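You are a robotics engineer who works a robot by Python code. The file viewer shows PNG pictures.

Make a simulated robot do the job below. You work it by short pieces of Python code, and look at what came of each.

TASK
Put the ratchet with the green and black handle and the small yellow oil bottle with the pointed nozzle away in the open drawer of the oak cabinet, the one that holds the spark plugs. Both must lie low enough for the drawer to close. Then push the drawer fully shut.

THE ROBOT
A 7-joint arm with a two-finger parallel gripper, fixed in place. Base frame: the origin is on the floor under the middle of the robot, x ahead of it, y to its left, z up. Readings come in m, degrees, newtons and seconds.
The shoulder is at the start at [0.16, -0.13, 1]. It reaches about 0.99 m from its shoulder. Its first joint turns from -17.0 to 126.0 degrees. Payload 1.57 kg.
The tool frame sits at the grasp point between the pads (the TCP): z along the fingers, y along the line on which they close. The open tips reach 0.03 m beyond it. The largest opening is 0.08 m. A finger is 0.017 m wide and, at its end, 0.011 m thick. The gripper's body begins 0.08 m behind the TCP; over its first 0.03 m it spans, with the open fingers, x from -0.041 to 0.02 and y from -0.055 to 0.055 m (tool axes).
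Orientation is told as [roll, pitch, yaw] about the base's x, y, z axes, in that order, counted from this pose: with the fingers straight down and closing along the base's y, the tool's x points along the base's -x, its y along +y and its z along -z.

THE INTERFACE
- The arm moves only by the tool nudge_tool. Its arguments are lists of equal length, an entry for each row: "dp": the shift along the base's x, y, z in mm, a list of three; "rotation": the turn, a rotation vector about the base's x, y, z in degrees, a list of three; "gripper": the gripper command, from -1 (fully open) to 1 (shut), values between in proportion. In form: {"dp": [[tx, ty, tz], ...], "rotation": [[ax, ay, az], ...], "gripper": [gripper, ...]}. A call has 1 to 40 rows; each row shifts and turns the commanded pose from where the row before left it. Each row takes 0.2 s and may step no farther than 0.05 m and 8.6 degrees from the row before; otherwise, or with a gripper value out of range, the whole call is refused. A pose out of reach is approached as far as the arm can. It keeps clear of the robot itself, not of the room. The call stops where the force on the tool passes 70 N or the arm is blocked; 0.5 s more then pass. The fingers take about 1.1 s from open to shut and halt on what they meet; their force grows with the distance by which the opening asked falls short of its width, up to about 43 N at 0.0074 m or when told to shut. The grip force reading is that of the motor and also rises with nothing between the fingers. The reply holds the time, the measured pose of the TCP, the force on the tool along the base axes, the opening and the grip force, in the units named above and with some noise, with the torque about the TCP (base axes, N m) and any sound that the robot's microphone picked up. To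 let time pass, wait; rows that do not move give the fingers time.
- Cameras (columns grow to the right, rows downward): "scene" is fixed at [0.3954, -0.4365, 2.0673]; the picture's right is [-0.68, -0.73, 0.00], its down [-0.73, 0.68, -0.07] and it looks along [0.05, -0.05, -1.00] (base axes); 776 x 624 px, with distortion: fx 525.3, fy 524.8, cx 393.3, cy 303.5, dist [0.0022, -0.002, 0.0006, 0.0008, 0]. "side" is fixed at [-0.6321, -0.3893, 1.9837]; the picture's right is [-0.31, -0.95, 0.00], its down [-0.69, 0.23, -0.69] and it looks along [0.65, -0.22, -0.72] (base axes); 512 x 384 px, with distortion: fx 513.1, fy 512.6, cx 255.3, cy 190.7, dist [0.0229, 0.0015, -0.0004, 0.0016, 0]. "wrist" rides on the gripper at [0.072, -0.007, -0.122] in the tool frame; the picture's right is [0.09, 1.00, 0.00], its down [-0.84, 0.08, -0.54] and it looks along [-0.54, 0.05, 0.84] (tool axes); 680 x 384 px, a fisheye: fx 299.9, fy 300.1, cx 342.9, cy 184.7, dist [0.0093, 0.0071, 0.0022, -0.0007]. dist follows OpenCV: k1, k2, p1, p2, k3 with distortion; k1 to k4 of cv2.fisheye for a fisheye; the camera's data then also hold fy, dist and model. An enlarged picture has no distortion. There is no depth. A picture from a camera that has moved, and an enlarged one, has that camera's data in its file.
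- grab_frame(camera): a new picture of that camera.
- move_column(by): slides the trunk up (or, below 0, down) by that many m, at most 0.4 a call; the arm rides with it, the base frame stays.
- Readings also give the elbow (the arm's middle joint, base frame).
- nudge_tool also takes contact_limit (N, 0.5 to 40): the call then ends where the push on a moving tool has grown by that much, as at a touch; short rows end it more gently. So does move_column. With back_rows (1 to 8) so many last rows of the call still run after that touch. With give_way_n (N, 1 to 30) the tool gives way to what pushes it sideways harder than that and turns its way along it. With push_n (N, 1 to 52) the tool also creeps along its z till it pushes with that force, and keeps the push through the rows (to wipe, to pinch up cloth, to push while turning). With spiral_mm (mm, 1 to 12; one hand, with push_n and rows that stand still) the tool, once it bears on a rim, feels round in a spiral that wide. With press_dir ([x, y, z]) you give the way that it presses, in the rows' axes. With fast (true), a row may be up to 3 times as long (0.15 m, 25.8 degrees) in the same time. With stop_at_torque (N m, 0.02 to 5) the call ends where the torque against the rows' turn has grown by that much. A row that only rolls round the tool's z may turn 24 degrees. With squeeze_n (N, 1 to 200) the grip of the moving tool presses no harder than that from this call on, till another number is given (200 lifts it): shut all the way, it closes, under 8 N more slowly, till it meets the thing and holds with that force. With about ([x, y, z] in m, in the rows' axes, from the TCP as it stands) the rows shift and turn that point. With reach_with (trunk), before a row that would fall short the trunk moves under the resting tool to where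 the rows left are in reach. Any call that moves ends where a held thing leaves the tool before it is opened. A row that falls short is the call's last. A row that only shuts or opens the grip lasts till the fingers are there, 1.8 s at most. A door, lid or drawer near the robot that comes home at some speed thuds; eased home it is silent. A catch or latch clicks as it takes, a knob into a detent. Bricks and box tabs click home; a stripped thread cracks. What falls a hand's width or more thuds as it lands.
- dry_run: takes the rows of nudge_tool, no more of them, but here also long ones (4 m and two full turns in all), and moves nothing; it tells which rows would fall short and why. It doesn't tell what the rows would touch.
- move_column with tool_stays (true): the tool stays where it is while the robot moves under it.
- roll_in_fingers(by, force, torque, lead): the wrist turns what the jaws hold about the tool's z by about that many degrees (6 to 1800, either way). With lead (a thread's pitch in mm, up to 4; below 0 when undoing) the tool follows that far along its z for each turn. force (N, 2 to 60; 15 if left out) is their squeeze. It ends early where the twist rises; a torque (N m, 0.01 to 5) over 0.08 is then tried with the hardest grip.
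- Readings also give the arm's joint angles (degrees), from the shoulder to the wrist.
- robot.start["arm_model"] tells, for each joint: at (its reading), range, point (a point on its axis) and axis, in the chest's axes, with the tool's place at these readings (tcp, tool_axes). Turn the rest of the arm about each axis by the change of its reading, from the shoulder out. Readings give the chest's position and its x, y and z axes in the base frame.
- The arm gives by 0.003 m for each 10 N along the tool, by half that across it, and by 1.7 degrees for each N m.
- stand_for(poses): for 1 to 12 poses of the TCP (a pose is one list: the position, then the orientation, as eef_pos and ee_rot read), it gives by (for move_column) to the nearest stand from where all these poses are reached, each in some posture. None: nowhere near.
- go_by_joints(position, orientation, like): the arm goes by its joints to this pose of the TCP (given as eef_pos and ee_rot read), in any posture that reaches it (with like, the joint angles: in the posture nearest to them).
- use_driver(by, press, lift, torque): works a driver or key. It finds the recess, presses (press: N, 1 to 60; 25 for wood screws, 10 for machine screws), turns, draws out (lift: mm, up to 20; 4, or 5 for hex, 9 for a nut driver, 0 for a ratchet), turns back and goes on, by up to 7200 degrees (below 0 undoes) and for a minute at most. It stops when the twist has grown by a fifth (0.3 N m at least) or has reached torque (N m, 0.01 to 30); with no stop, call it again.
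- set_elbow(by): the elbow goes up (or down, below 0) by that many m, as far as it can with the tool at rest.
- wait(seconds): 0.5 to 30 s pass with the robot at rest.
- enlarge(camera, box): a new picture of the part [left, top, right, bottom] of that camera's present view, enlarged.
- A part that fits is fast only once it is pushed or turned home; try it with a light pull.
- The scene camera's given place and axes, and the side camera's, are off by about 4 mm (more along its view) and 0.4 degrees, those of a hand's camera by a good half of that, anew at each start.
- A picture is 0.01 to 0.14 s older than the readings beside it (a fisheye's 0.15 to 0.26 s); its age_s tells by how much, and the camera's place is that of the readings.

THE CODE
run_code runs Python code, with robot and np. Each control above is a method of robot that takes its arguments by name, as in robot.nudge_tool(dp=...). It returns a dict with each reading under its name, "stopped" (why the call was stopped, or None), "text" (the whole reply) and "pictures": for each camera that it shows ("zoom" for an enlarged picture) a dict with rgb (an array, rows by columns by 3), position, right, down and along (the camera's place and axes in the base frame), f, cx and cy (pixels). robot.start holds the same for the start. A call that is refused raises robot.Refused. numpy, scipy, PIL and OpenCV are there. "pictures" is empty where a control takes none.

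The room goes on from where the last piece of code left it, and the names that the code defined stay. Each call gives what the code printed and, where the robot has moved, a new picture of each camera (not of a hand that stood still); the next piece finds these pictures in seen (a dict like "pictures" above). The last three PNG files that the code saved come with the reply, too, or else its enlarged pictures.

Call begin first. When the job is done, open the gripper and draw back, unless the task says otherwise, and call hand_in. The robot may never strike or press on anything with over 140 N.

Request:
begin()

```text
The code runs in /workdir/runs/start0.
time: 0.0
eef_pos: [0.7094, -0.0358, 1.1887]
ee_rot: [0.0, 0.0, -0.1]
ft_force: [-0.3, -0.5, -0.2]
wrist_torque: [-0.02, 0.0, 0.01]
grip_width: 0.0799
grasp_force: 0.0
joint angles: [-7.9, 24.6, 3.2, 61.3, -1.3, 94.1, 10.7]
elbow: [0.361, -0.0991, 1.3506]
trunk travel left (down, up): [-0.575, 0.215]
chest position: [0.1606, 0.0004, 1.0009]
chest axes: [[1.0, -0.0002, -0.0005], [0.0002, 1.0, -0.0003], [0.0005, 0.0003, 1.0]]
at 0 s; pictures: scene, wrist, side
```

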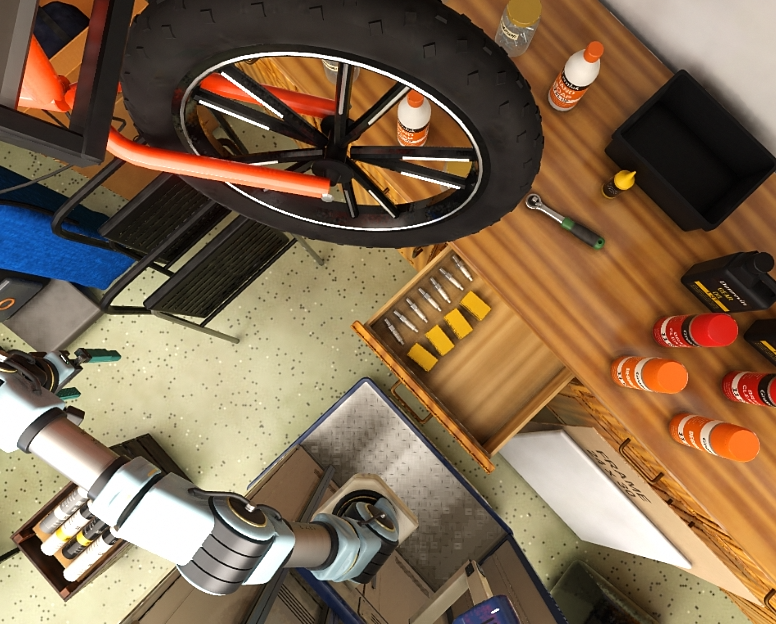

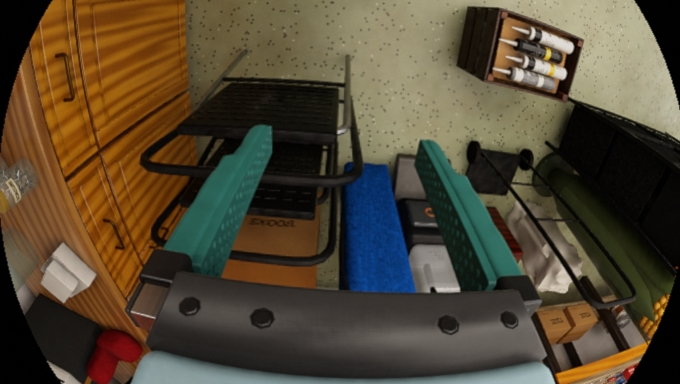

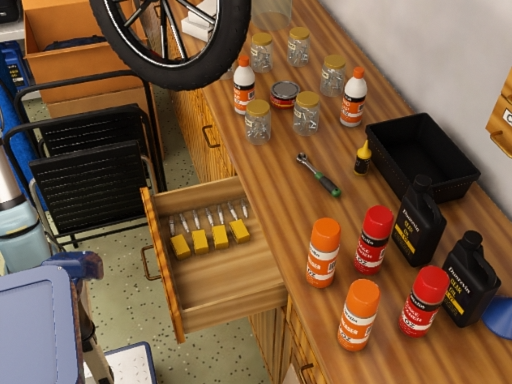

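```python
print(robot.start.keys())
print(robot.start['arm_model'])
for k,v in robot.start['pictures'].items():
    print(k,{a:b for a,b in v.items() if a!='rgb'})
from PIL import Image
r=robot.enlarge(camera='scene',box=[490,140,680,290]); Image.fromarray(r['pictures']['zoom']['rgb']).save('a.png'); Z1=r['pictures']['zoom']; print({a:b for a,b in Z1.items() if a!='rgb'}, Z1['rgb'].shape)
r=robot.enlarge(camera='side',box=[270,110,410,215]); Image.fromarray(r['pictures']['zoom']['rgb']).save('b.png'); Z2=r['pictures']['zoom']
r=robot.enlarge(camera='scene',box=[330,230,610,490]); Image.fromarray(r['pictures']['zoom']['rgb']).save('c.png'); Z3=r['pictures']['zoom']
```

```text
dict_keys(['stopped', 'text', 'time', 'eef_pos', 'ee_rot', 'ft_force', 'wrist_torque', 'grip_width', 'grasp_force', 'joint angles', 'elbow', 'trunk travel left (down, up)', 'chest position', 'chest axes', 'pictures', 'arm_model'])
{'at': [-7.85, 24.62, 3.17, 61.26, -1.34, 94.15, 10.66], 'range': [[-15.0, 124.0], [-18.0, 155.0], [-147.0, 147.0], [2.0, 147.0], [-164.0, 164.0], [-115.0, 115.0], [-172.0, 172.0]], 'point': [[-0.0005, -0.1302, -0.0996], [-0.0005, -0.1303, 0.0004], [0.0493, -0.1234, 0.1103], [0.2003, -0.1005, 0.3505], [0.3097, -0.0808, 0.3978], [0.5478, -0.0361, 0.4155], [0.5479, -0.0361, 0.3455]], 'axis': [[0.0005, 0.0003, -1.0], [-0.1366, 0.9906, 0.0002], [0.4122, 0.0567, 0.9093], [-0.1863, 0.9822, 0.0232], [0.9802, 0.1842, 0.0729], [-0.1847, 0.9828, 0.0], [0.0006, 0.0001, -1.0]], 'slides': [False, False, False, False, False, False, False], 'tcp': [0.548, -0.0361, 0.1905], 'tool_axes': [[-1.0, 0.0004, -0.0006], [0.0004, 1.0, 0.0001], [0.0006, 0.0001, -1.0]]}
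scene {'position': array([ 0.3954, -0.4365,  2.0673]), 'right': array([-0.6818, -0.7315,  0.    ]), 'down': array([-0.7295,  0.68  , -0.0739]), 'along': array([ 0.0541, -0.0504, -0.9973]), 'f': 525.3, 'cx': 393.3, 'cy': 303.5, 'fy': 524.8, 'dist': array([ 0.0022, -0.002 ,  0.0006,  0.0008,  0.    ]), 'model': 'radial', 'age_s': 0.042}
wrist {'position': array([ 0.6367, -0.0415,  1.3111]), 'right': array([-0.0917,  0.9958,  0.001 ]), 'down': array([0.8373, 0.0766, 0.5414]), 'along': array([ 0.539 ,  0.0505, -0.8408]), 'f': 299.9, 'cx': 342.9, 'cy': 184.7, 'fy': 300.1, 'dist': array([ 0.0093,  0.0071,  0.0022, -0.0007]), 'model': 'fisheye', 'age_s': 0.17}
side {'position': array([-0.6321, -0.3893,  1.9837]), 'right': array([-0.3141, -0.9494,  0.    ]), 'down': array([-0.6876,  0.2275, -0.6895]), 'along': array([ 0.6546, -0.2166, -0.7243]), 'f': 513.1, 'cx': 255.3, 'cy': 190.7, 'fy': 512.6, 'dist': array([ 0.0229,  0.0015, -0.0004,  0.0016,  0.    ]), 'model': 'radial', 'age_s': 0.082}
{'position': array([ 0.3954, -0.4365,  2.0673]), 'right': array([-0.6818, -0.7315,  0.    ]), 'down': array([-0.7295,  0.68  , -0.0739]), 'along': array([ 0.0541, -0.0504, -0.9973]), 'f': 2150.1, 'cx': -395.6, 'cy': 676.7, 'age_s': 0.042} (628, 776, 3)
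at 0 s; pictures: a.png, b.png, c.png
```

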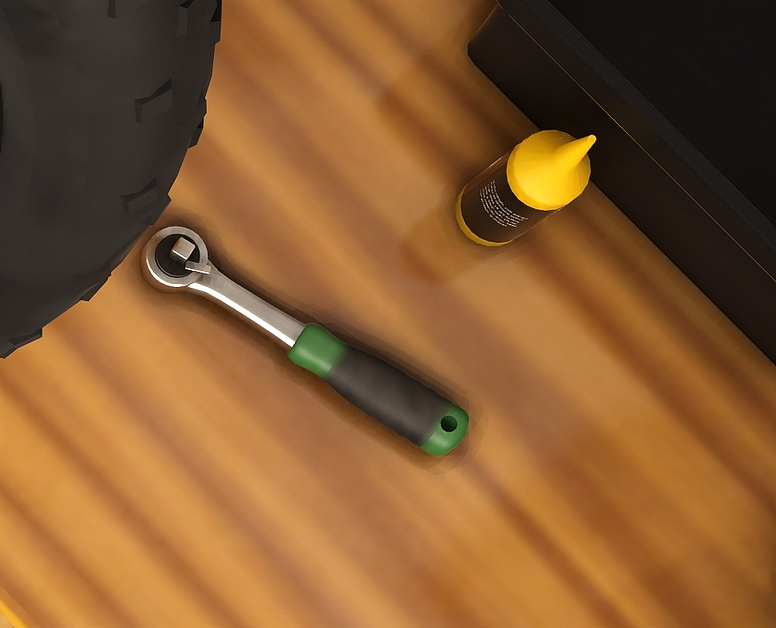

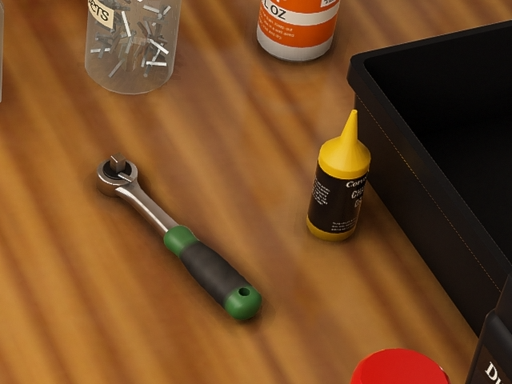

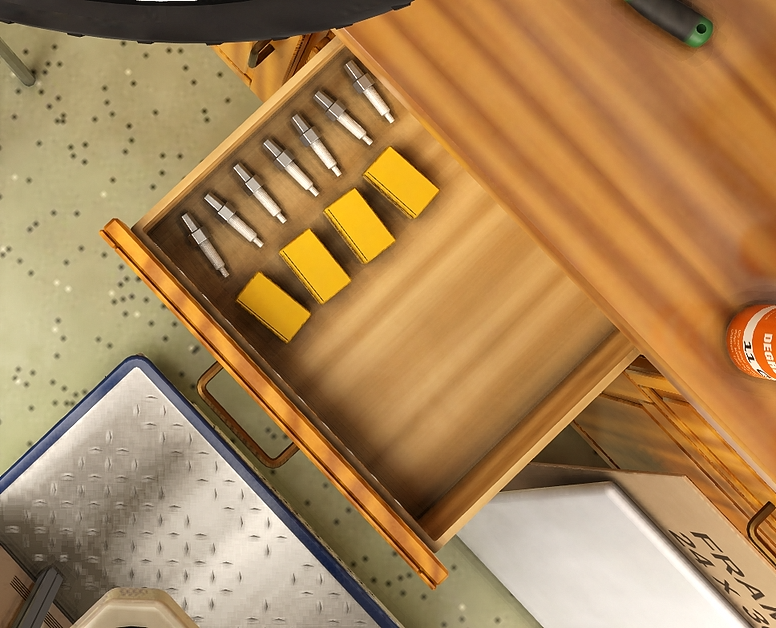

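```python
import cv2
from scipy.spatial.transform import Rotation as Rot
np.set_printoptions(precision=4,suppress=True)
def ray(c,u,v):
    f=c['f'];fy=c.get('fy',f)
    if 'dist' in c and c.get('dist') is not None:
        K=np.array([[f,0,c['cx']],[0,fy,c['cy']],[0,0,1]])
        p=np.array([[[u,v]]],float)
        if c.get('model')=='fisheye':
            x,y=cv2.fisheye.undistortPoints(p,K,np.array(c['dist'],float))[0,0]
        else:
            x,y=cv2.undistortPoints(p,K,np.array(c['dist'],float))[0,0]
    else:
        x=(u-c['cx'])/f;y=(v-c['cy'])/fy
    d=x*np.array(c['right'])+y*np.array(c['down'])+np.array(c['along'])
    return np.array(c['position'],float),d/np.linalg.norm(d)
def tri(*obs):
    A=np.zeros((3,3));b=np.zeros(3);rs=[]
    for c,u,v in obs:
        o,d=ray(c,u,v);M=np.eye(3)-np.outer(d,d);A+=M;b+=M@o;rs.append((o,M))
    p=np.linalg.solve(A,b)
    return p,[round(float(np.linalg.norm(M@(p-o))),4) for o,M in rs]
def onz(c,u,v,z):
    o,d=ray(c,u,v);return o+d*(z-o[2])/d[2]
def proj(c,P):
    P=np.atleast_2d(np.array(P,float))-np.array(c['position'])
    X=np.stack([P@np.array(c['right']),P@np.array(c['down']),P@np.array(c['along'])],1)
    f=c['f'];fy=c.get('fy',f)
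    K=np.array([[f,0,c['cx']],[0,fy,c['cy']],[0,0,1]])
    if c.get('model')=='fisheye':
        return cv2.fisheye.projectPoints(X[None],np.zeros(3),np.zeros(3),K,np.array(c['dist'],float))[0][0]
    d=np.array(c['dist'],float) if c.get('dist') is not None else np.zeros(5)
    return cv2.projectPoints(X,np.zeros(3),np.zeros(3),K,d)[0][:,0]
def zoom(cam,box,name):
    z=robot.enlarge(camera=cam,box=box)['pictures']['zoom'];Image.fromarray(z['rgb']).save(name);return z
print('nozzle',tri((Z1,592,138),(Z2,354,112)))
print('hole',tri((Z1,449,423),(Z2,244,291)))
print('square',tri((Z1,184,247),(Z2,116,159)))
Z4=zoom('side',[120,160,320,360],'a.png')
Z5=zoom('side',[60,0,300,140],'b.png')
```

```text
nozzle (array([ 0.3142, -1.0299,  1.0309]), [0.0034, 0.0034])
hole (array([ 0.2485, -0.9196,  0.9329]), [0.0032, 0.0032])
square (array([ 0.4137, -0.8793,  0.94  ]), [0.0026, 0.0026])
at 0 s; pictures: a.png, b.png
```

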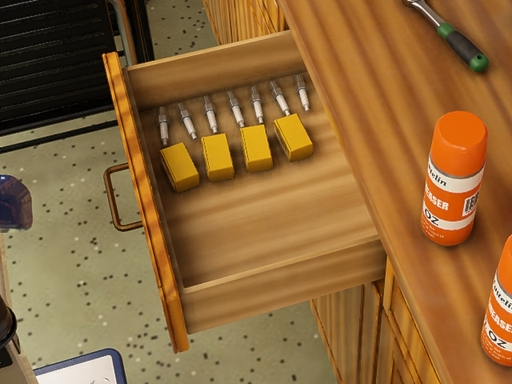

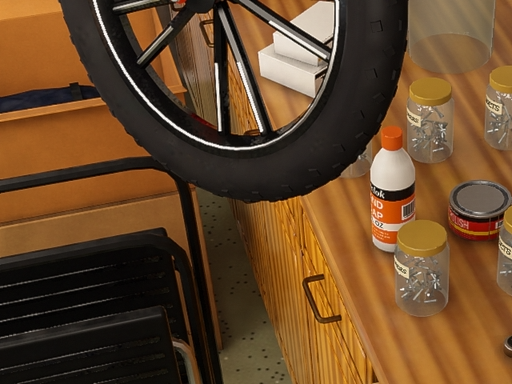

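```python
S=robot.start['pictures']['scene'];D=robot.start['pictures']['side']
print('hub',tri((S,335,150),(D,155,0)))
print('front top far',tri((Z3,108,224),(Z4,109,55)))
print('front top near',tri((Z3,441,580),(Z4,172,300)))
print('side wall near @front',tri((Z3,428,548),(Z4,184,292)))
print('side wall far @front',tri((Z3,138,226),(Z4,127,68)))
print('handle far',tri((Z3,200,387),(Z4,108,172)))
print('handle near',tri((Z3,275,465),(Z4,119,228)))
print('plug0 tip',tri((Z3,226,274),(Z4,165,145)))
print('plug6 tip',tri((Z3,391,121),(Z4,307,110)))
print('box0',tri((Z3,272,307),(Z4,180,162)))
print('box3',tri((Z3,402,182),(Z4,293,132)))
print('orange can1 top',tri((S,671,376),(D,326,229)))
print('red can1 top',tri((S,721,330),(D,379,216)))
print('orange can2 top',tri((S,742,444),(D,364,291)))
print('soap bottle top',tri((S,594,49),(D,359,72)))
print('soap bottle2 top',tri((S,414,98),(D,243,60)))
print('jar top',tri((S,524,8),(D,307,99)))
print('bin corner',tri((Z1,470,45),(Z2,352,58)))
print('bin corners',tri((S,700,228),(D,437,205)))
print('black jug cap',tri((S,764,262),(D,423,182)))
for z in (0.905,0.915):
  print('bench edge',onz(Z3,341,32,z),onz(Z3,640,352,z),onz(Z4,290,30,z),onz(Z4,388,250,z))
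```

```text
hub (array([ 0.6407, -0.5488,  1.37  ]), [0.0078, 0.0078])
front top far (array([ 0.4894, -0.4037,  0.8688]), [0.0022, 0.0022])
front top near (array([ 0.0366, -0.4057,  0.8672]), [0.0021, 0.0021])
side wall near @front (array([ 0.0587, -0.42  ,  0.8418]), [0.0056, 0.0056])
side wall far @front (array([ 0.4697, -0.4244,  0.8516]), [0.0037, 0.0037])
handle far (array([ 0.3144, -0.3605,  0.8041]), [0.0035, 0.0035])
handle near (array([ 0.2091, -0.3606,  0.8062]), [0.0013, 0.0013])
plug0 tip (array([ 0.3774, -0.4551,  0.7561]), [0.0028, 0.0028])
plug6 tip (array([ 0.3762, -0.6901,  0.7557]), [0.004, 0.004])
box0 (array([ 0.3215, -0.4676,  0.7755]), [0.0042, 0.0042])
box3 (array([ 0.3235, -0.6509,  0.7753]), [0.0035, 0.0035])
orange can1 top (array([ 0.0056, -0.7654,  1.1003]), [0.0, 0.0])
red can1 top (array([ 0.0023, -0.893 ,  1.101 ]), [0.0011, 0.0011])
orange can2 top (array([-0.1663, -0.7717,  1.1024]), [0.0, 0.0])
soap bottle top (array([ 0.5447, -1.1079,  1.0951]), [0.004, 0.004])
soap bottle2 top (array([ 0.7068, -0.7862,  1.1045]), [0.0058, 0.0058])
jar top (array([ 0.7339, -1.0909,  0.9235]), [0.0688, 0.0688])
bin corner (array([ 0.3862, -1.0496,  1.0126]), [0.0213, 0.0213])
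bin corners (array([ 0.1115, -1.135 ,  0.921 ]), [0.0271, 0.0271])
black jug cap (array([ 0.0458, -1.0251,  1.1266]), [0.0008, 0.0008])
bench edge [ 0.4703 -0.681   0.905 ] [ 0.0713 -0.6775  0.905 ] [ 0.4181 -0.6816  0.905 ] [-0.0025 -0.684   0.905 ]
bench edge [ 0.4696 -0.6789  0.915 ] [ 0.0741 -0.6755  0.915 ] [ 0.4084 -0.6789  0.915 ] [-0.0083 -0.6813  0.915 ]
at 0 s; pictures: none, as the robot has not moved
```

```python
Z6=zoom('scene',[110,0,560,280],'a.png')
Z7=zoom('side',[80,0,270,110],'b.png')
Z8=zoom('scene',[0,300,520,624],'c.png')
print(Z6['rgb'].shape,Z7['rgb'].shape)
```

```text
(628, 776, 3) (384, 512, 3)
at 0 s; pictures: a.png, b.png, c.png
```

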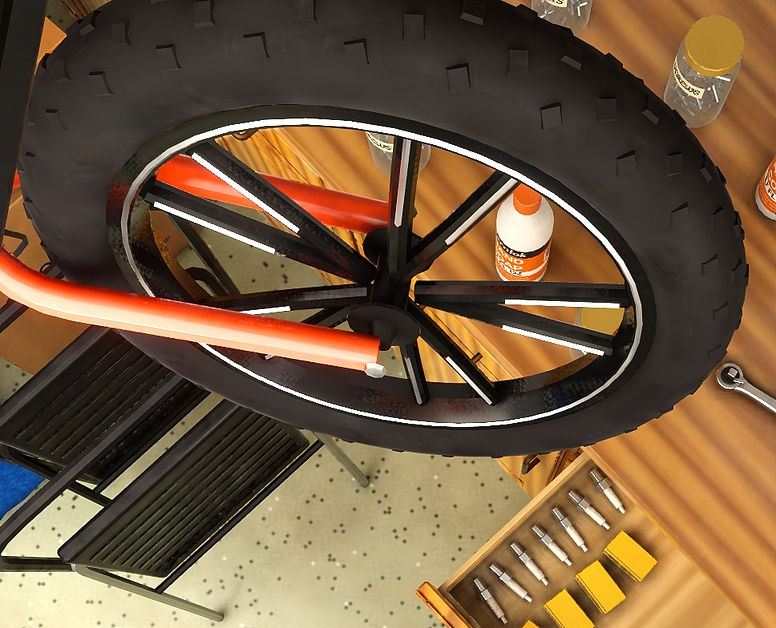

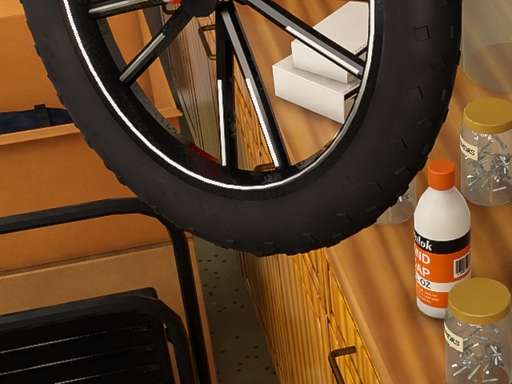

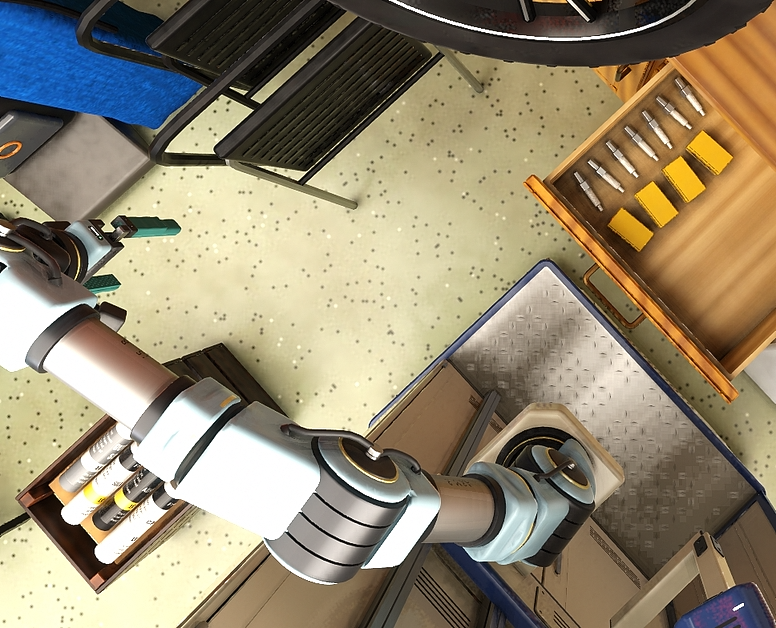

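```python
from scipy.optimize import least_squares
p6=[(125,215),(135,182),(175,150),(230,128),(290,121),(360,126),(430,141),(500,167),(570,208),(620,260),(639,315),(625,365),(580,405),(520,421),(460,425),(390,419),(320,403),(260,378),(205,346),(148,290)]
p7=[(68,3),(80,45),(100,85),(130,127),(165,160),(200,180),(240,187),(280,182),(320,160),(350,115),(368,60),(372,10)]
obs=[(Z6,)+p for p in p6]+[(Z7,)+p for p in p7]
rays=[ray(*o) for o in obs]
def res(x):
    c=x[:3];n=np.array([np.cos(x[3])*np.cos(x[4]),np.sin(x[3])*np.cos(x[4]),np.sin(x[4])]);r=x[5]
    out=[]
    for o,d in rays:
        t=(c-o)@n/(d@n);out.append(np.linalg.norm(o+t*d-c)-r)
    return out
for az in (0,1,2,2.4,3):
  for el in (-.3,0,.3):
    s=least_squares(res,[.6,-.5,1.5,az,el,.17])
    if s.cost<1e-3: print(s.x[:3],np.degrees(s.x[3:5]),s.x[5],s.cost)
```

```text
[ 0.6122 -0.5394  1.4076] [-50.999  -12.9583] 0.18688725061333303 0.00016855856510036865
[ 0.6122 -0.5394  1.4076] [-50.999  -12.9583] 0.18688724436745272 0.00016855856510081604
[-0.1176 -0.3932  2.0272] [ 44.2216 -83.2225] 0.5163674580950379 7.480489036701227e-21
[ 0.6122 -0.5394  1.4076] [-50.999  -12.9583] 0.1868872519791192 0.0001685585651003479
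[ 0.4951 -0.5663  1.7147] [ 61.2872 -10.594 ] 0.3887398535827139 0.00021861871325139768
[-0.1807 -0.4482  2.77  ] [87.6628  2.8653] 0.9087469229698306 5.760731221302592e-07
[ 0.6122 -0.5394  1.4076] [129.001   12.9583] 0.18688725059395217 0.000168558565100353
[ 0.6122 -0.5394  1.4076] [129.001   12.9583] 0.1868872511563636 0.0001685585651003525
[-0.1807 -0.4482  2.77  ] [87.6628  2.8653] 0.9087494870317203 5.760328889739407e-07
[ 0.6122 -0.5394  1.4076] [129.001   12.9583] 0.1868872473863406 0.0001685585651013025
[ 0.6122 -0.5394  1.4076] [129.001   12.9583] 0.18688725070609738 0.0001685585651004305
[-0.1219 -0.4929  2.0234] [195.6621  85.1073] 0.5221719734022264 1.668933852608203e-28
[ 0.6122 -0.5394  1.4076] [129.001   12.9583] 0.18688725066187659 0.00016855856510061964
[ 0.6122 -0.5394  1.4076] [129.001   12.9583] 0.18688725035998485 0.0001685585651003558
at 0 s; pictures: none, as the robot has not moved
```

```python
R0=np.diag([-1.,1,-1])
def Rof(e): return Rot.from_euler('xyz',e,degrees=True).as_matrix()@R0
def eul(R): return Rot.from_matrix(R@R0).as_euler('xyz',degrees=True)
def Rz(a): return Rot.from_euler('z',a,degrees=True).as_matrix()
def Ry(a): return Rot.from_euler('y',a,degrees=True).as_matrix()
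def Rx(a): return Rot.from_euler('x',a,degrees=True).as_matrix()
def ori(yaw,tilt): return Rz(yaw)@Ry(-tilt)@R0   # tilt>0: fingers point outward along yaw
AM=robot.start['arm_model']
last=robot.start; G=-1.0
def fk(q,chest):
    T=np.eye(4);pts=[]
    for i in range(7):
        p=np.array(AM['point'][i]);a=np.array(AM['axis'][i])
        pts.append((T@np.r_[p,1])[:3]+chest)
        Ri=Rot.from_rotvec(a/np.linalg.norm(a)*np.radians(q[i]-AM['at'][i])).as_matrix()
        Ti=np.eye(4);Ti[:3,:3]=Ri;Ti[:3,3]=p-Ri@p;T=T@Ti
    pts.append((T@np.r_[AM['tcp'],1])[:3]+chest)
    return np.array(pts),T[:3,:3]@np.array(AM['tool_axes']).T
wn=np.array([np.cos(np.radians(129))*np.cos(np.radians(13)),np.sin(np.radians(129))*np.cos(np.radians(13)),np.sin(np.radians(13))])
wc=np.array([.6122,-.5394,1.4076])-0.025*wn
def dwheel(P):
    P=np.atleast_2d(P)-wc;h=P@wn;r=np.linalg.norm(P-np.outer(h,wn),axis=1)
    d=np.hypot(np.maximum(r-0.225,0),h)-0.05
    hub=np.linalg.norm(P-0.08*wn,axis=1)-0.03
    return np.minimum(d,hub)
def armclear(r):
    pts,_=fk(r['joint angles'],np.array(r['chest position']))
    L=np.concatenate([np.linspace(pts[i],pts[i+1],8) for i in range(1,7)])
    return dwheel(L).min()
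def rows(way,p=None,R=None,step=0.03,astep=6):
    p=np.array(last['eef_pos'],float) if p is None else p;R=Rof(last['ee_rot']) if R is None else R
    dp=[];dr=[]
    for p2,R2 in way:
        p2=np.array(p2,float);R2=R if R2 is None else R2
        rv=Rot.from_matrix(R2@R.T).as_rotvec(degrees=True)
        n=max(1,int(np.ceil(np.linalg.norm(p2-p)/step)),int(np.ceil(np.linalg.norm(rv)/astep)))
        dp+=[list((p2-p)/n*1000)]*n;dr+=[list(rv/n)]*n;p=p2;R=R2
    return dp,dr
def show(r):
    print('t',r['time'],'pos',r['eef_pos'],'rot',r['ee_rot'],'F',r['ft_force'],'T',r['wrist_torque'],'w',r['grip_width'],'gf',r['grasp_force'])
    print('  q',r['joint angles'],'elbow',r['elbow'],'chest z',r['chest position'][2],'wheel dist %.3f'%armclear(r),'stopped',r['stopped'])
    for l in r['text'].split('\n'):
        if any(k in l.lower() for k in ('sound','short','heard','thud','click','left the')): print('  !',l)
def go(way,step=0.03,astep=6,g=None,**kw):
    global last,G
    if g is not None: G=g
    dp,dr=rows(way,step=step,astep=astep)
    for i in range(0,len(dp),40):
        last=robot.nudge_tool(dp=dp[i:i+40],rotation=dr[i:i+40],gripper=[G]*len(dp[i:i+40]),**kw)
        if last['stopped']: break
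    show(last);return last
def dry(way,**kw):
    dp,dr=rows(way,step=kw.get('step',0.05),astep=kw.get('astep',8.5))
    print(robot.dry_run(dp=dp,rotation=dr,gripper=[G]*len(dp))['text'])
sh=np.array([.16,-.13,0])
def polar(az,r,z): return sh+np.array([r*np.cos(np.radians(az)),r*np.sin(np.radians(az)),z])
way=[(polar(0,.37,1.10),ori(0,0))]+[(polar(a,.36,1.10),ori(a,0)) for a in (-21,-42,-63,-84)]
dry(way)
print([dwheel(w[0]+[0,0,.225]).round(3) for w in way])
# check wheel model against pictures
im=S['rgb'].copy();im2=D['rgb'].copy()
e1=np.cross(wn,[0,0,1]);e1/=np.linalg.norm(e1);e2=np.cross(wn,e1)
for t in np.linspace(0,6.28,60):
    for s_ in np.linspace(0,6.28,12):
        P=wc+(0.225+.05*np.cos(s_))*(e1*np.cos(t)+e2*np.sin(t))+.05*np.sin(s_)*wn
        for c,i_ in((S,im),(D,im2)):
            u,v=proj(c,P)[0];cv2.circle(i_,(int(u),int(v)),1,(0,255,255),-1)
Image.fromarray(im).save('a.png');Image.fromarray(im2).save('b.png')
```

```text
every row is in reach
[array([0.318]), array([0.24]), array([0.189]), array([0.201]), array([0.266])]
at 0 s; pictures: scene, wrist, side, a.png, b.png
```

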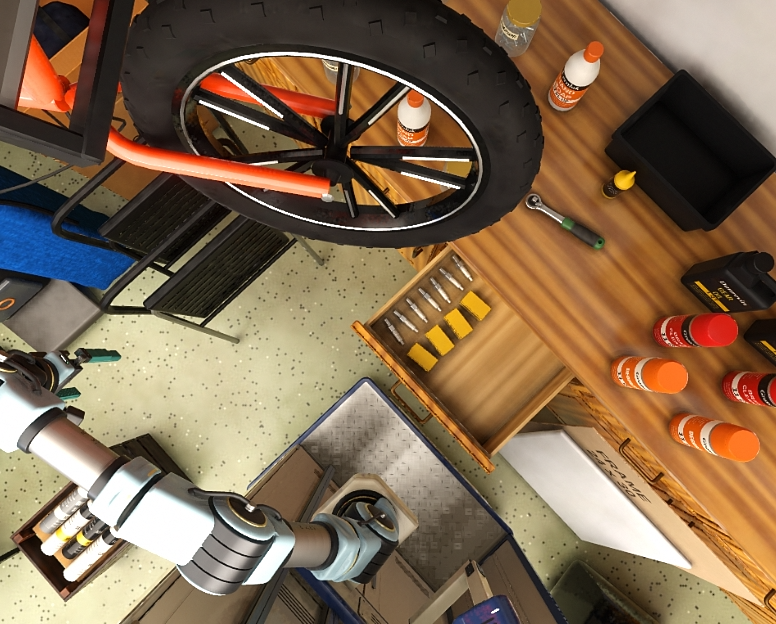

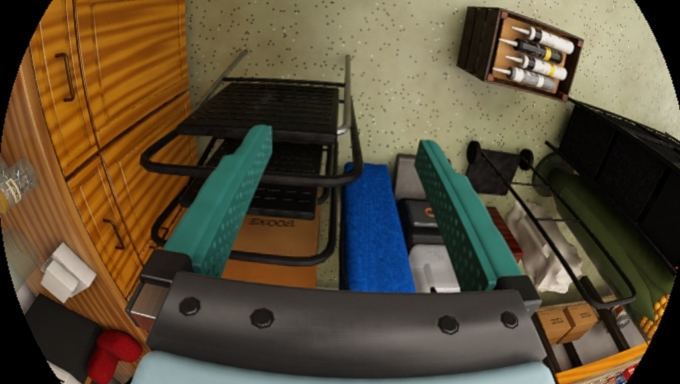

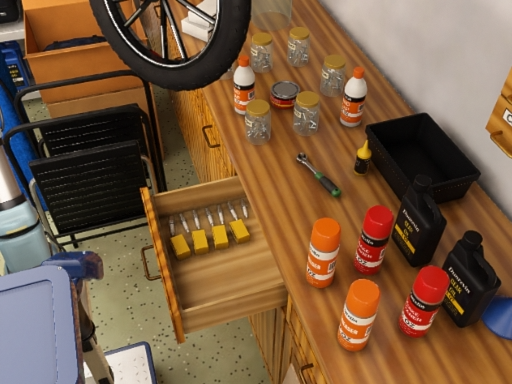

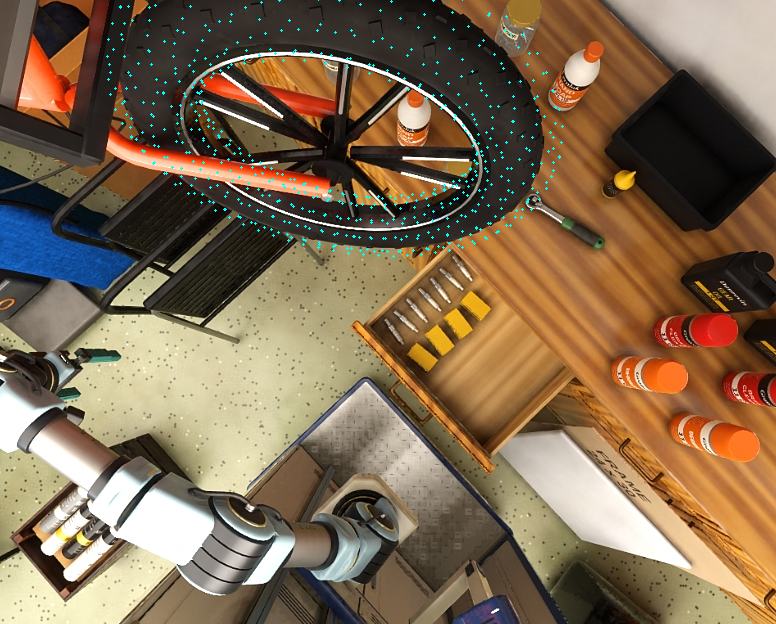

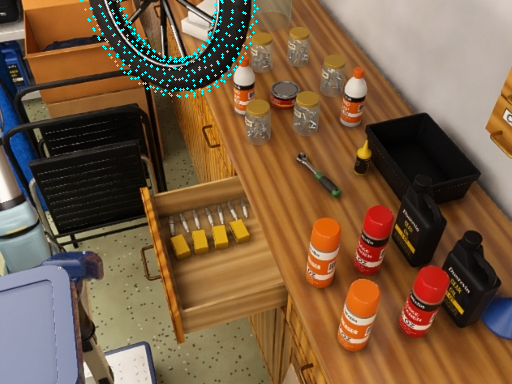

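```python
go(way[:1]); go(way[1:3]); go(way[3:])
```

```text
t 2.1 pos [0.5288, -0.1295, 1.0999] rot [0.0, -0.1, -0.1] F [0.4, 0.2, 0.1] T [0.01, -0.01, -0.02] w 0.0799 gf 0.0
  q [4.0, -3.1, 3.8, 111.8, 0.2, 71.2, -0.3] elbow [0.178, -0.1316, 1.4068] chest z 1.0004 wheel dist 0.310 stopped None
t 4.5 pos [0.429, -0.372, 1.1015] rot [0.2, 0.2, -41.9] F [0.1, -0.2, 0.8] T [-0.01, 0.01, 0.01] w 0.0799 gf 0.0
  q [24.8, -4.2, -16.2, 112.7, -1.1, 71.5, 1.3] elbow [0.163, -0.1426, 1.4051] chest z 1.0004 wheel dist 0.171 stopped None
t 6.9 pos [0.1967, -0.4908, 1.0978] rot [-0.2, -0.2, -84.0] F [0.4, -0.2, -0.6] T [0.02, -0.03, 0.03] w 0.0799 gf 0.0
  q [45.5, -5.2, -36.1, 113.4, -3.5, 70.5, 3.8] elbow [0.1375, -0.1426, 1.402] chest z 1.0004 wheel dist 0.266 stopped None
at 7 s; pictures: scene, wrist, side
```

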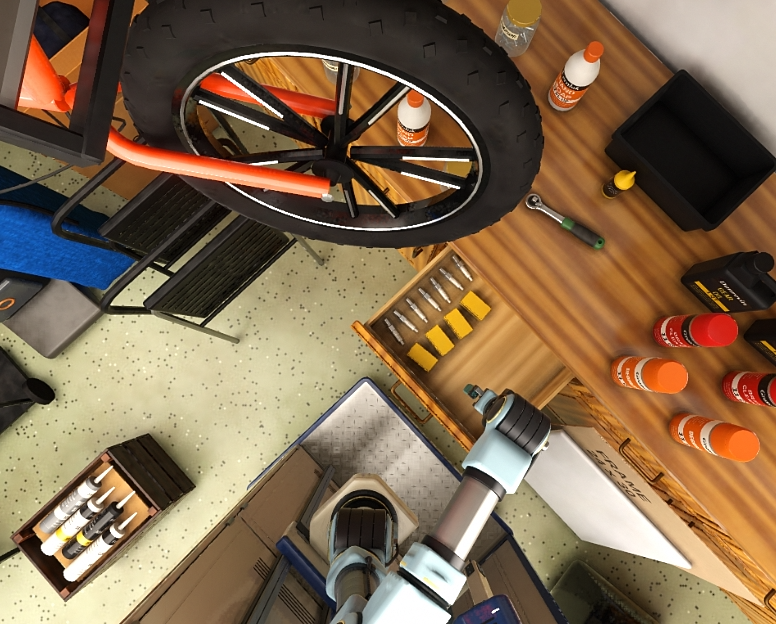

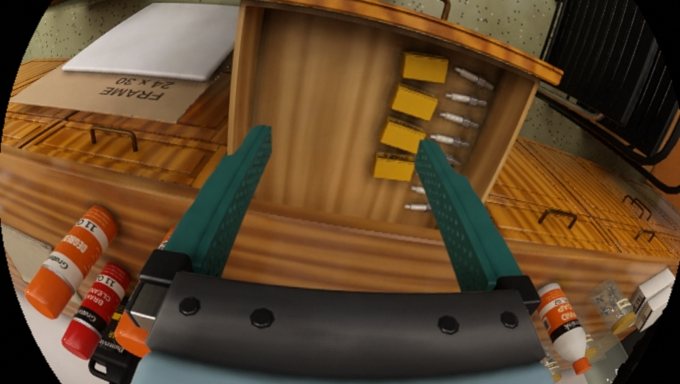

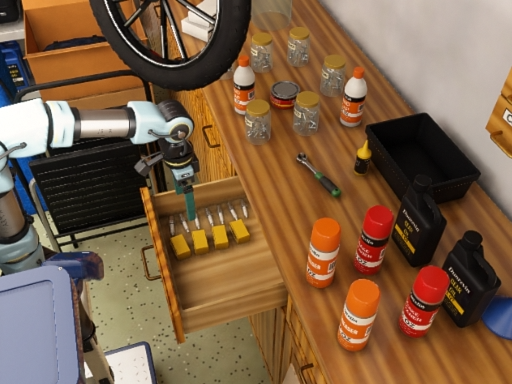

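```python
W0=seen['wrist']
H0=zoom('side',[110,90,250,230],'a.png'); Hp=dict(last)
dry([([.24,-.76,1.08],ori(-84,15))])
go([([.24,-.76,1.08],ori(-84,15))])
W1=robot.grab_frame(camera='wrist')['pictures']['wrist']
Image.fromarray(W1['rgb']).resize((1360,768),Image.LANCZOS).save('b.png')
```

```text
every row is in reach
t 10.1 pos [0.2389, -0.7547, 1.0809] rot [0.1, -14.9, -84.2] F [0.0, 0.6, 0.8] T [-0.04, -0.01, -0.01] w 0.0799 gf 0.0
  q [59.5, 30.3, -36.6, 76.4, 21.2, 64.5, -12.6] elbow [0.2576, -0.3366, 1.3322] chest z 0.9982 wheel dist 0.167 stopped None
at 10 s; pictures: scene, wrist, side, a.png, b.png
```

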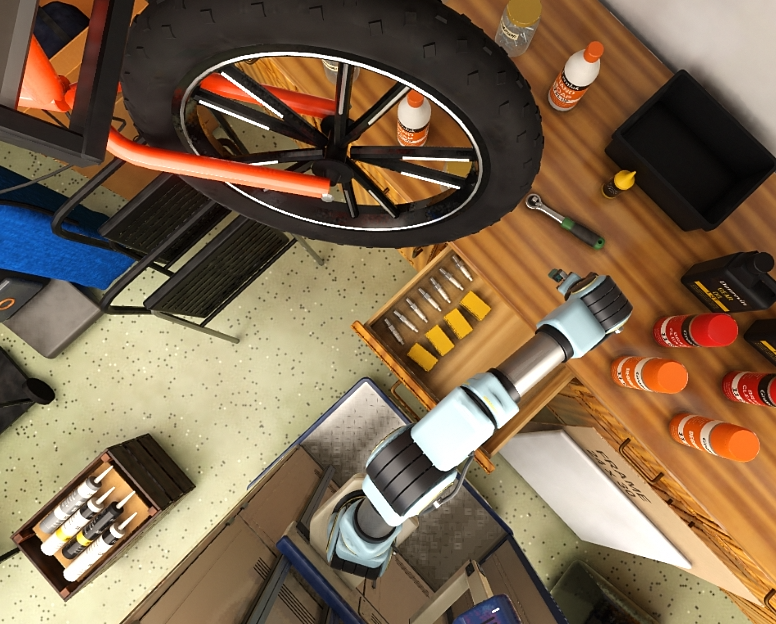

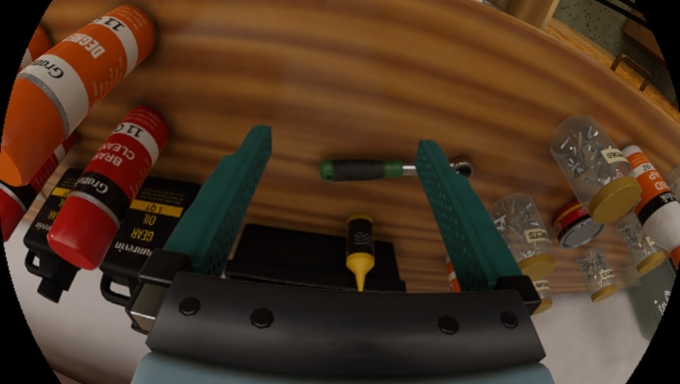

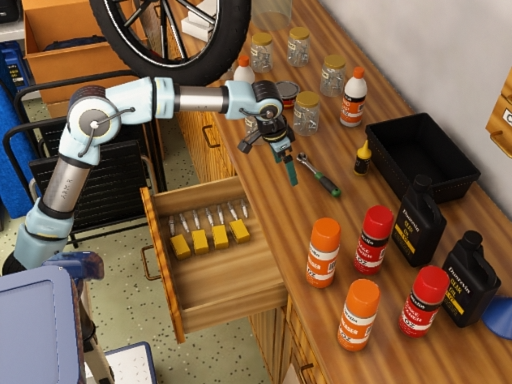

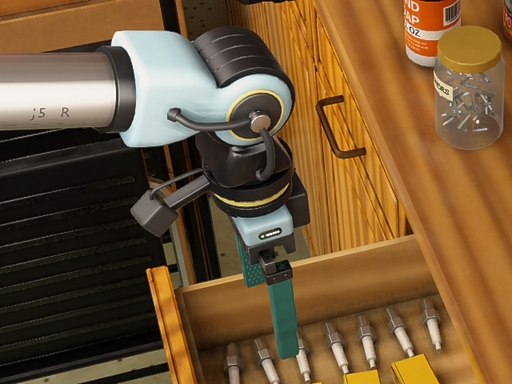

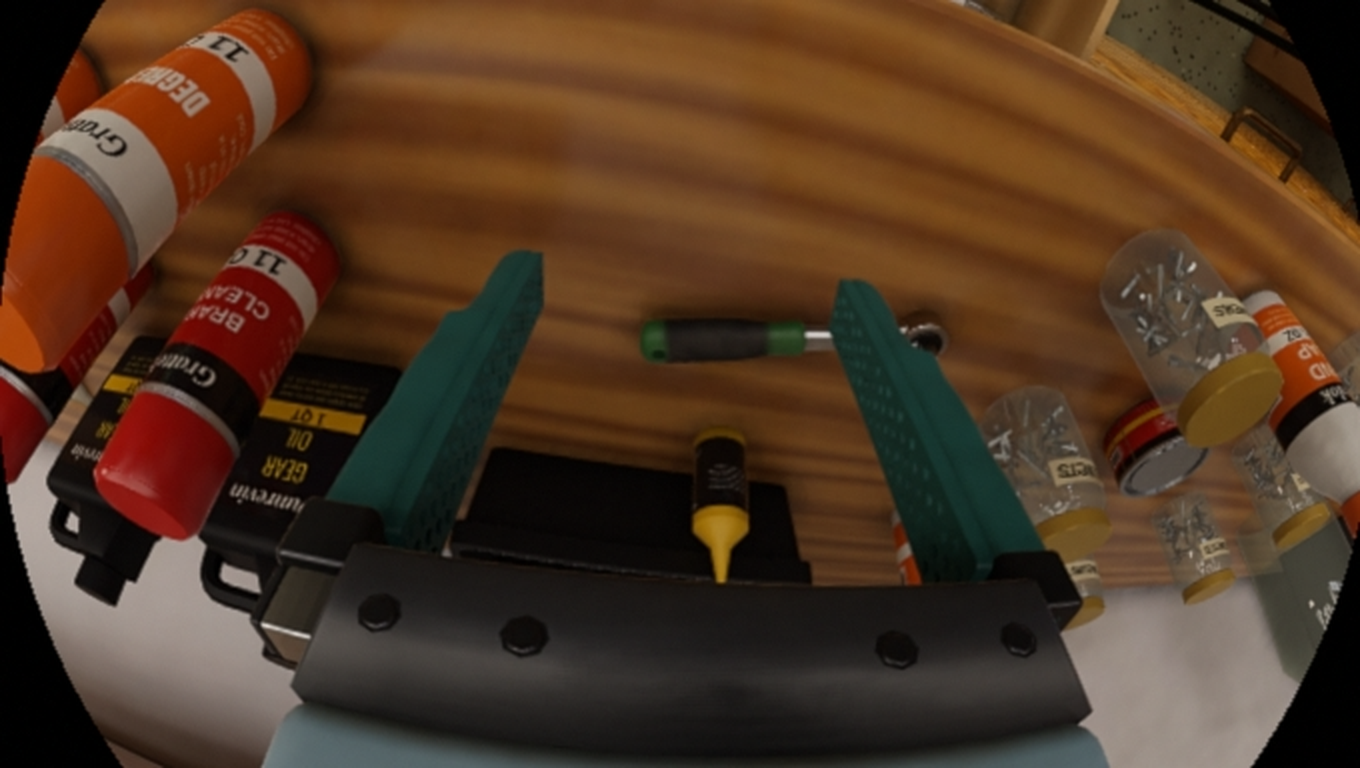

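```python
WZ1=zoom('wrist',[300,130,490,300],'a.png')
print({a:b for a,b in WZ1.items() if a!='rgb'})
def oriR(yaw,tilt): return Rz(yaw)@Rx(-tilt)@R0  # tilt about the ratchet's axis; fingers point to -y side
for t in (6,8,10,12,15):
    R=oriR(13.7,t)
    print(t,R[:,2],robot.stand_for(poses=[[.315,-.903,.945]+list(eul(R)),[.313,-.895,.99]+list(eul(R))])['text'])
```

```text
{'position': array([ 0.2225, -0.6558,  1.1825]), 'right': array([ 0.9816,  0.1896, -0.0228]), 'down': array([ 0.1443, -0.659 ,  0.7382]), 'along': array([ 0.1249, -0.728 , -0.6742]), 'f': 953.1, 'cx': 144.2, 'cy': 225.5, 'age_s': 0.169}
6 [ 0.0248 -0.1016 -0.9945] by: None
8 [ 0.033  -0.1352 -0.9903] by: None
10 [ 0.0411 -0.1687 -0.9848] by: None
12 [ 0.0492 -0.202  -0.9781] by: None
15 [ 0.0613 -0.2515 -0.9659] by: None
at 10 s; pictures: scene, wrist, side, a.png
```

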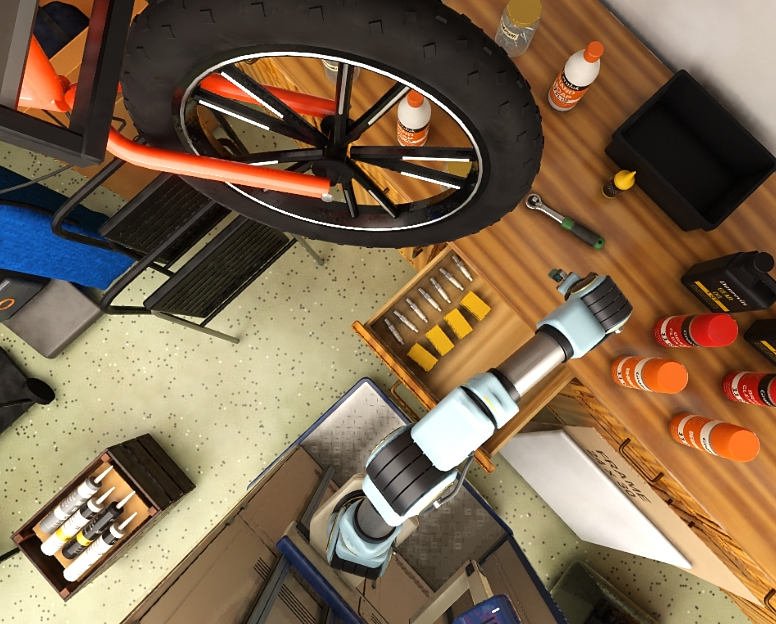

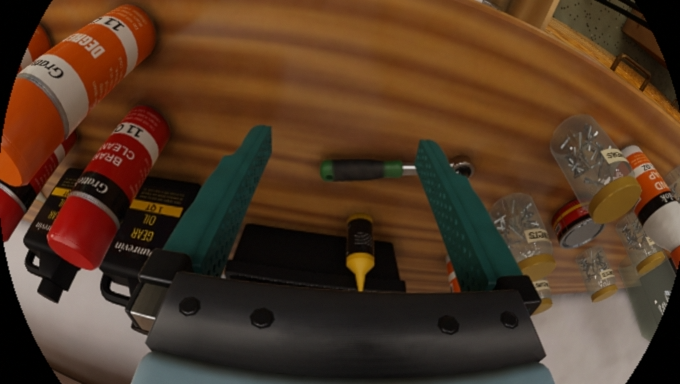

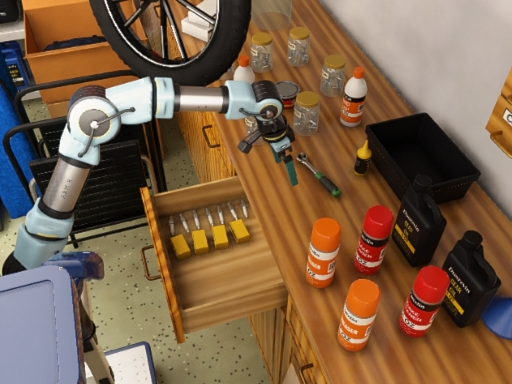

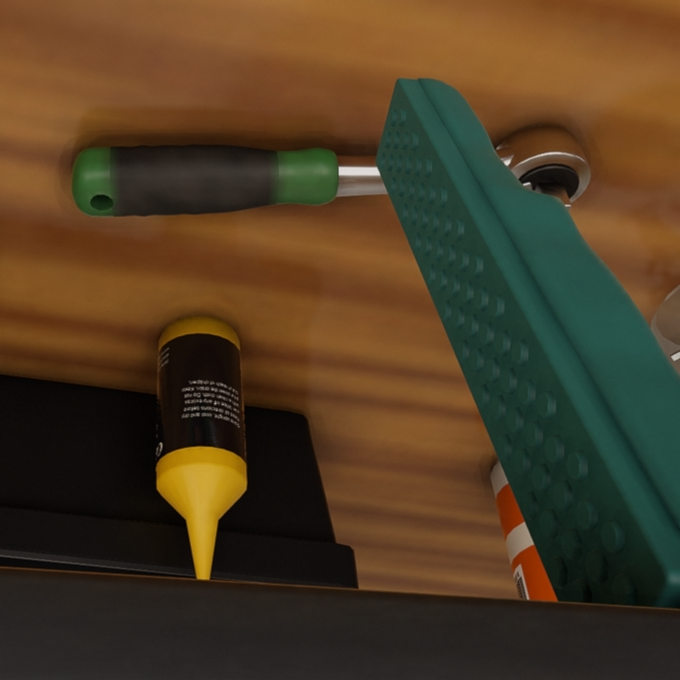

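```python
print('hole',tri((Z1,449,423),(Z2,244,291),(WZ1,102,202)))
print('hole',tri((Z1,449,423),(WZ1,102,202)),tri((Z2,244,291),(WZ1,102,202)))
print('collar end',tri((Z1,298,342),(Z2,171,233),(WZ1,337,178)))
print('handle end',tri((Z1,464,441),(Z2,255,315),(WZ1,72,180)))
print('nozzle',tri((Z1,592,138),(Z2,354,112),(WZ1,203,582)))
for t in (10,12,15,18,21,25,30):
  R=oriR(13.7,t)
  print(t,[robot.stand_for(poses=[p+list(eul(R))])['text'] for p in ([.315,-.903,.945],[.26,-.916,.945],[.315,-.88,.945],[.315,-.86,.945])])
for t in (45,50,55,60,65,70,80,90):
  R=ori(-80.3,t)
  print(t,[robot.stand_for(poses=[p+list(eul(R))])['text'] for p in ([.313,-1.03,.96],[.311,-1.02,.96])])
```

```text
hole (array([ 0.2497, -0.92  ,  0.9307]), [0.0029, 0.0039, 0.0018])
hole (array([ 0.2498, -0.9154,  0.9338]), [0.0008, 0.0008]) (array([ 0.2523, -0.9243,  0.9271]), [0.0019, 0.0019])
collar end (array([ 0.3356, -0.8954,  0.9224]), [0.0033, 0.004, 0.002])
handle end (array([ 0.2364, -0.9251,  0.916 ]), [0.0034, 0.0036, 0.0028])
nozzle (array([ 0.3152, -1.0309,  1.0283]), [0.0031, 0.0041, 0.0014])
10 ['by: None', 'by: None', 'by: None', 'by: 0.1']
12 ['by: None', 'by: None', 'by: 0.1', 'by: 0.1']
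15 ['by: None', 'by: None', 'by: 0.1', 'by: 0.1']
18 ['by: 0.1', 'by: 0.1', 'by: 0.1', 'by: 0.1']
21 ['by: 0.1', 'by: 0.1', 'by: 0.1', 'by: 0.1']
25 ['by: 0.1', 'by: 0.1', 'by: 0.1', 'by: 0.1']
30 ['by: 0.1', 'by: 0.1', 'by: 0.1', 'by: 0.1']
45 ['by: None', 'by: None']
50 ['by: None', 'by: None']
55 ['by: None', 'by: 0.0']
60 ['by: 0.0', 'by: 0.0']
65 ['by: 0.0', 'by: 0.0']
70 ['by: 0.0', 'by: 0.0']
80 ['by: 0.0', 'by: 0.0']
solution.py:74: UserWarning: Gimbal lock detected. Setting third angle to zero since it is not possible to uniquely determine all angles.
90 ['by: 0.0', 'by: 0.0']
at 10 s; pictures: scene, wrist, side
```

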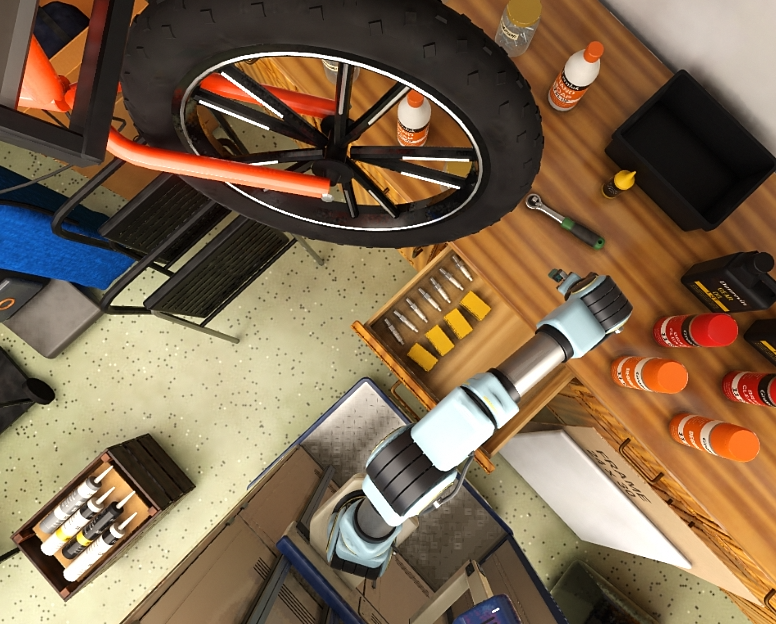

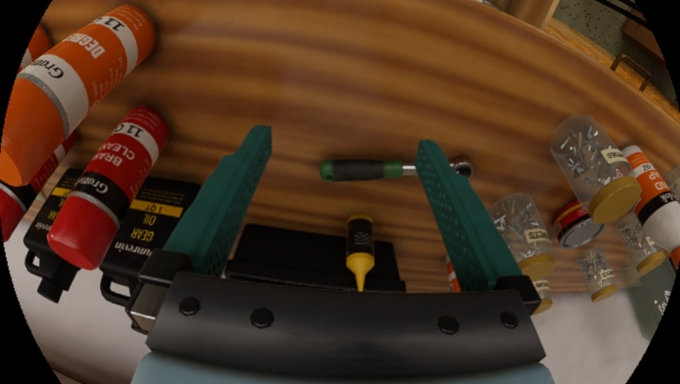

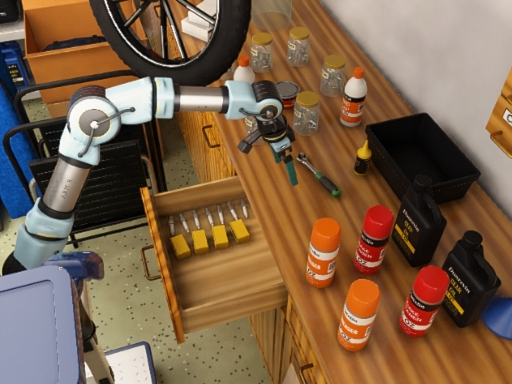

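```python
last=robot.move_column(by=0.14,tool_stays=True);show(last)
for t in (8,10,12,15,18):
    R=oriR(15,t);pg=np.array([.312,-.902,.945])
    print(t,end=' ');dry([([.26,-.80,1.04],oriR(15,t)),(pg-R[:,2]*.05,R),(pg,R)])
```

```text
t 12.8 pos [0.2391, -0.7549, 1.0805] rot [0.1, -14.8, -84.2] F [-0.6, 0.0, 0.4] T [0.0, 0.02, -0.01] w 0.0799 gf 0.2
  q [60.5, 36.2, -33.0, 89.7, 27.1, 46.4, -18.3] elbow [0.273, -0.3696, 1.4429] chest z 1.1369 wheel dist 0.163 stopped None
8 every row is in reach
10 every row is in reach
12 every row is in reach
15 every row is in reach
18 every row is in reach
at 13 s; pictures: scene, wrist, side
```

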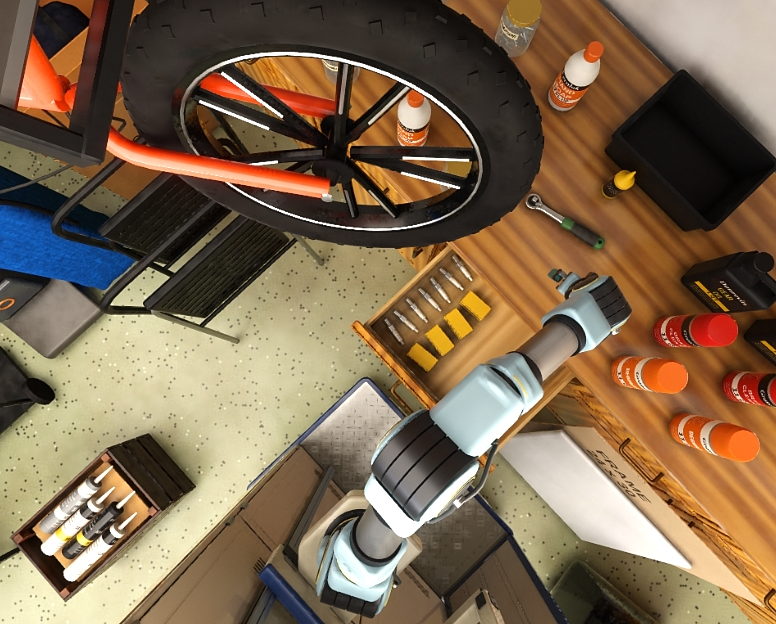

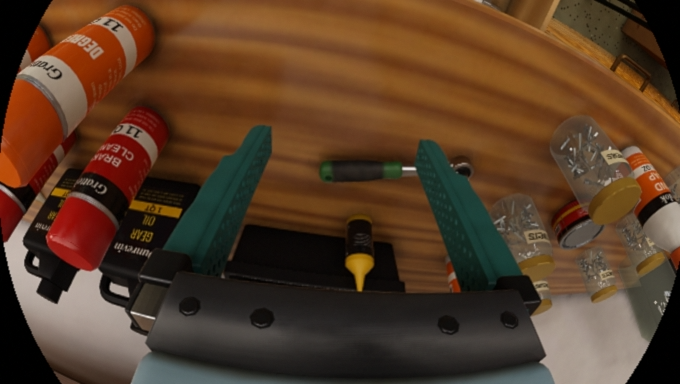

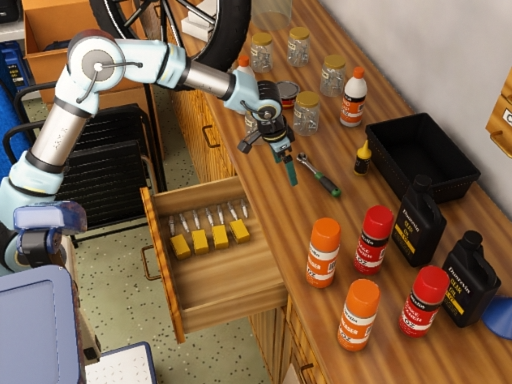

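```python
Rg=oriR(15,11)
go([([.25,-.79,1.04],ori(-35,12))])
go([([.27,-.83,1.02],Rg)],g=-0.3)
W2=zoom('wrist',[200,60,520,300],'a.png')
```

```text
t 15.0 pos [0.25, -0.7905, 1.0408] rot [-0.4, -12.1, -34.6] F [-0.4, -1.2, 0.3] T [-0.03, 0.02, 0.02] w 0.0799 gf 0.0
  q [76.8, 44.0, -14.4, 76.4, 23.8, 54.9, -64.8] elbow [0.2208, -0.429, 1.4005] chest z 1.1369 wheel dist 0.187 stopped None
t 17.3 pos [0.2687, -0.8307, 1.0202] rot [-10.8, -0.1, 14.8] F [-0.3, -0.2, 0.0] T [0.0, -0.03, 0.03] w 0.0522 gf 0.0
  q [77.3, 49.7, -8.0, 68.0, 9.5, 52.1, -101.8] elbow [0.2257, -0.4564, 1.3738] chest z 1.14 wheel dist 0.156 stopped None
at 17 s; pictures: scene, wrist, side, a.png
```

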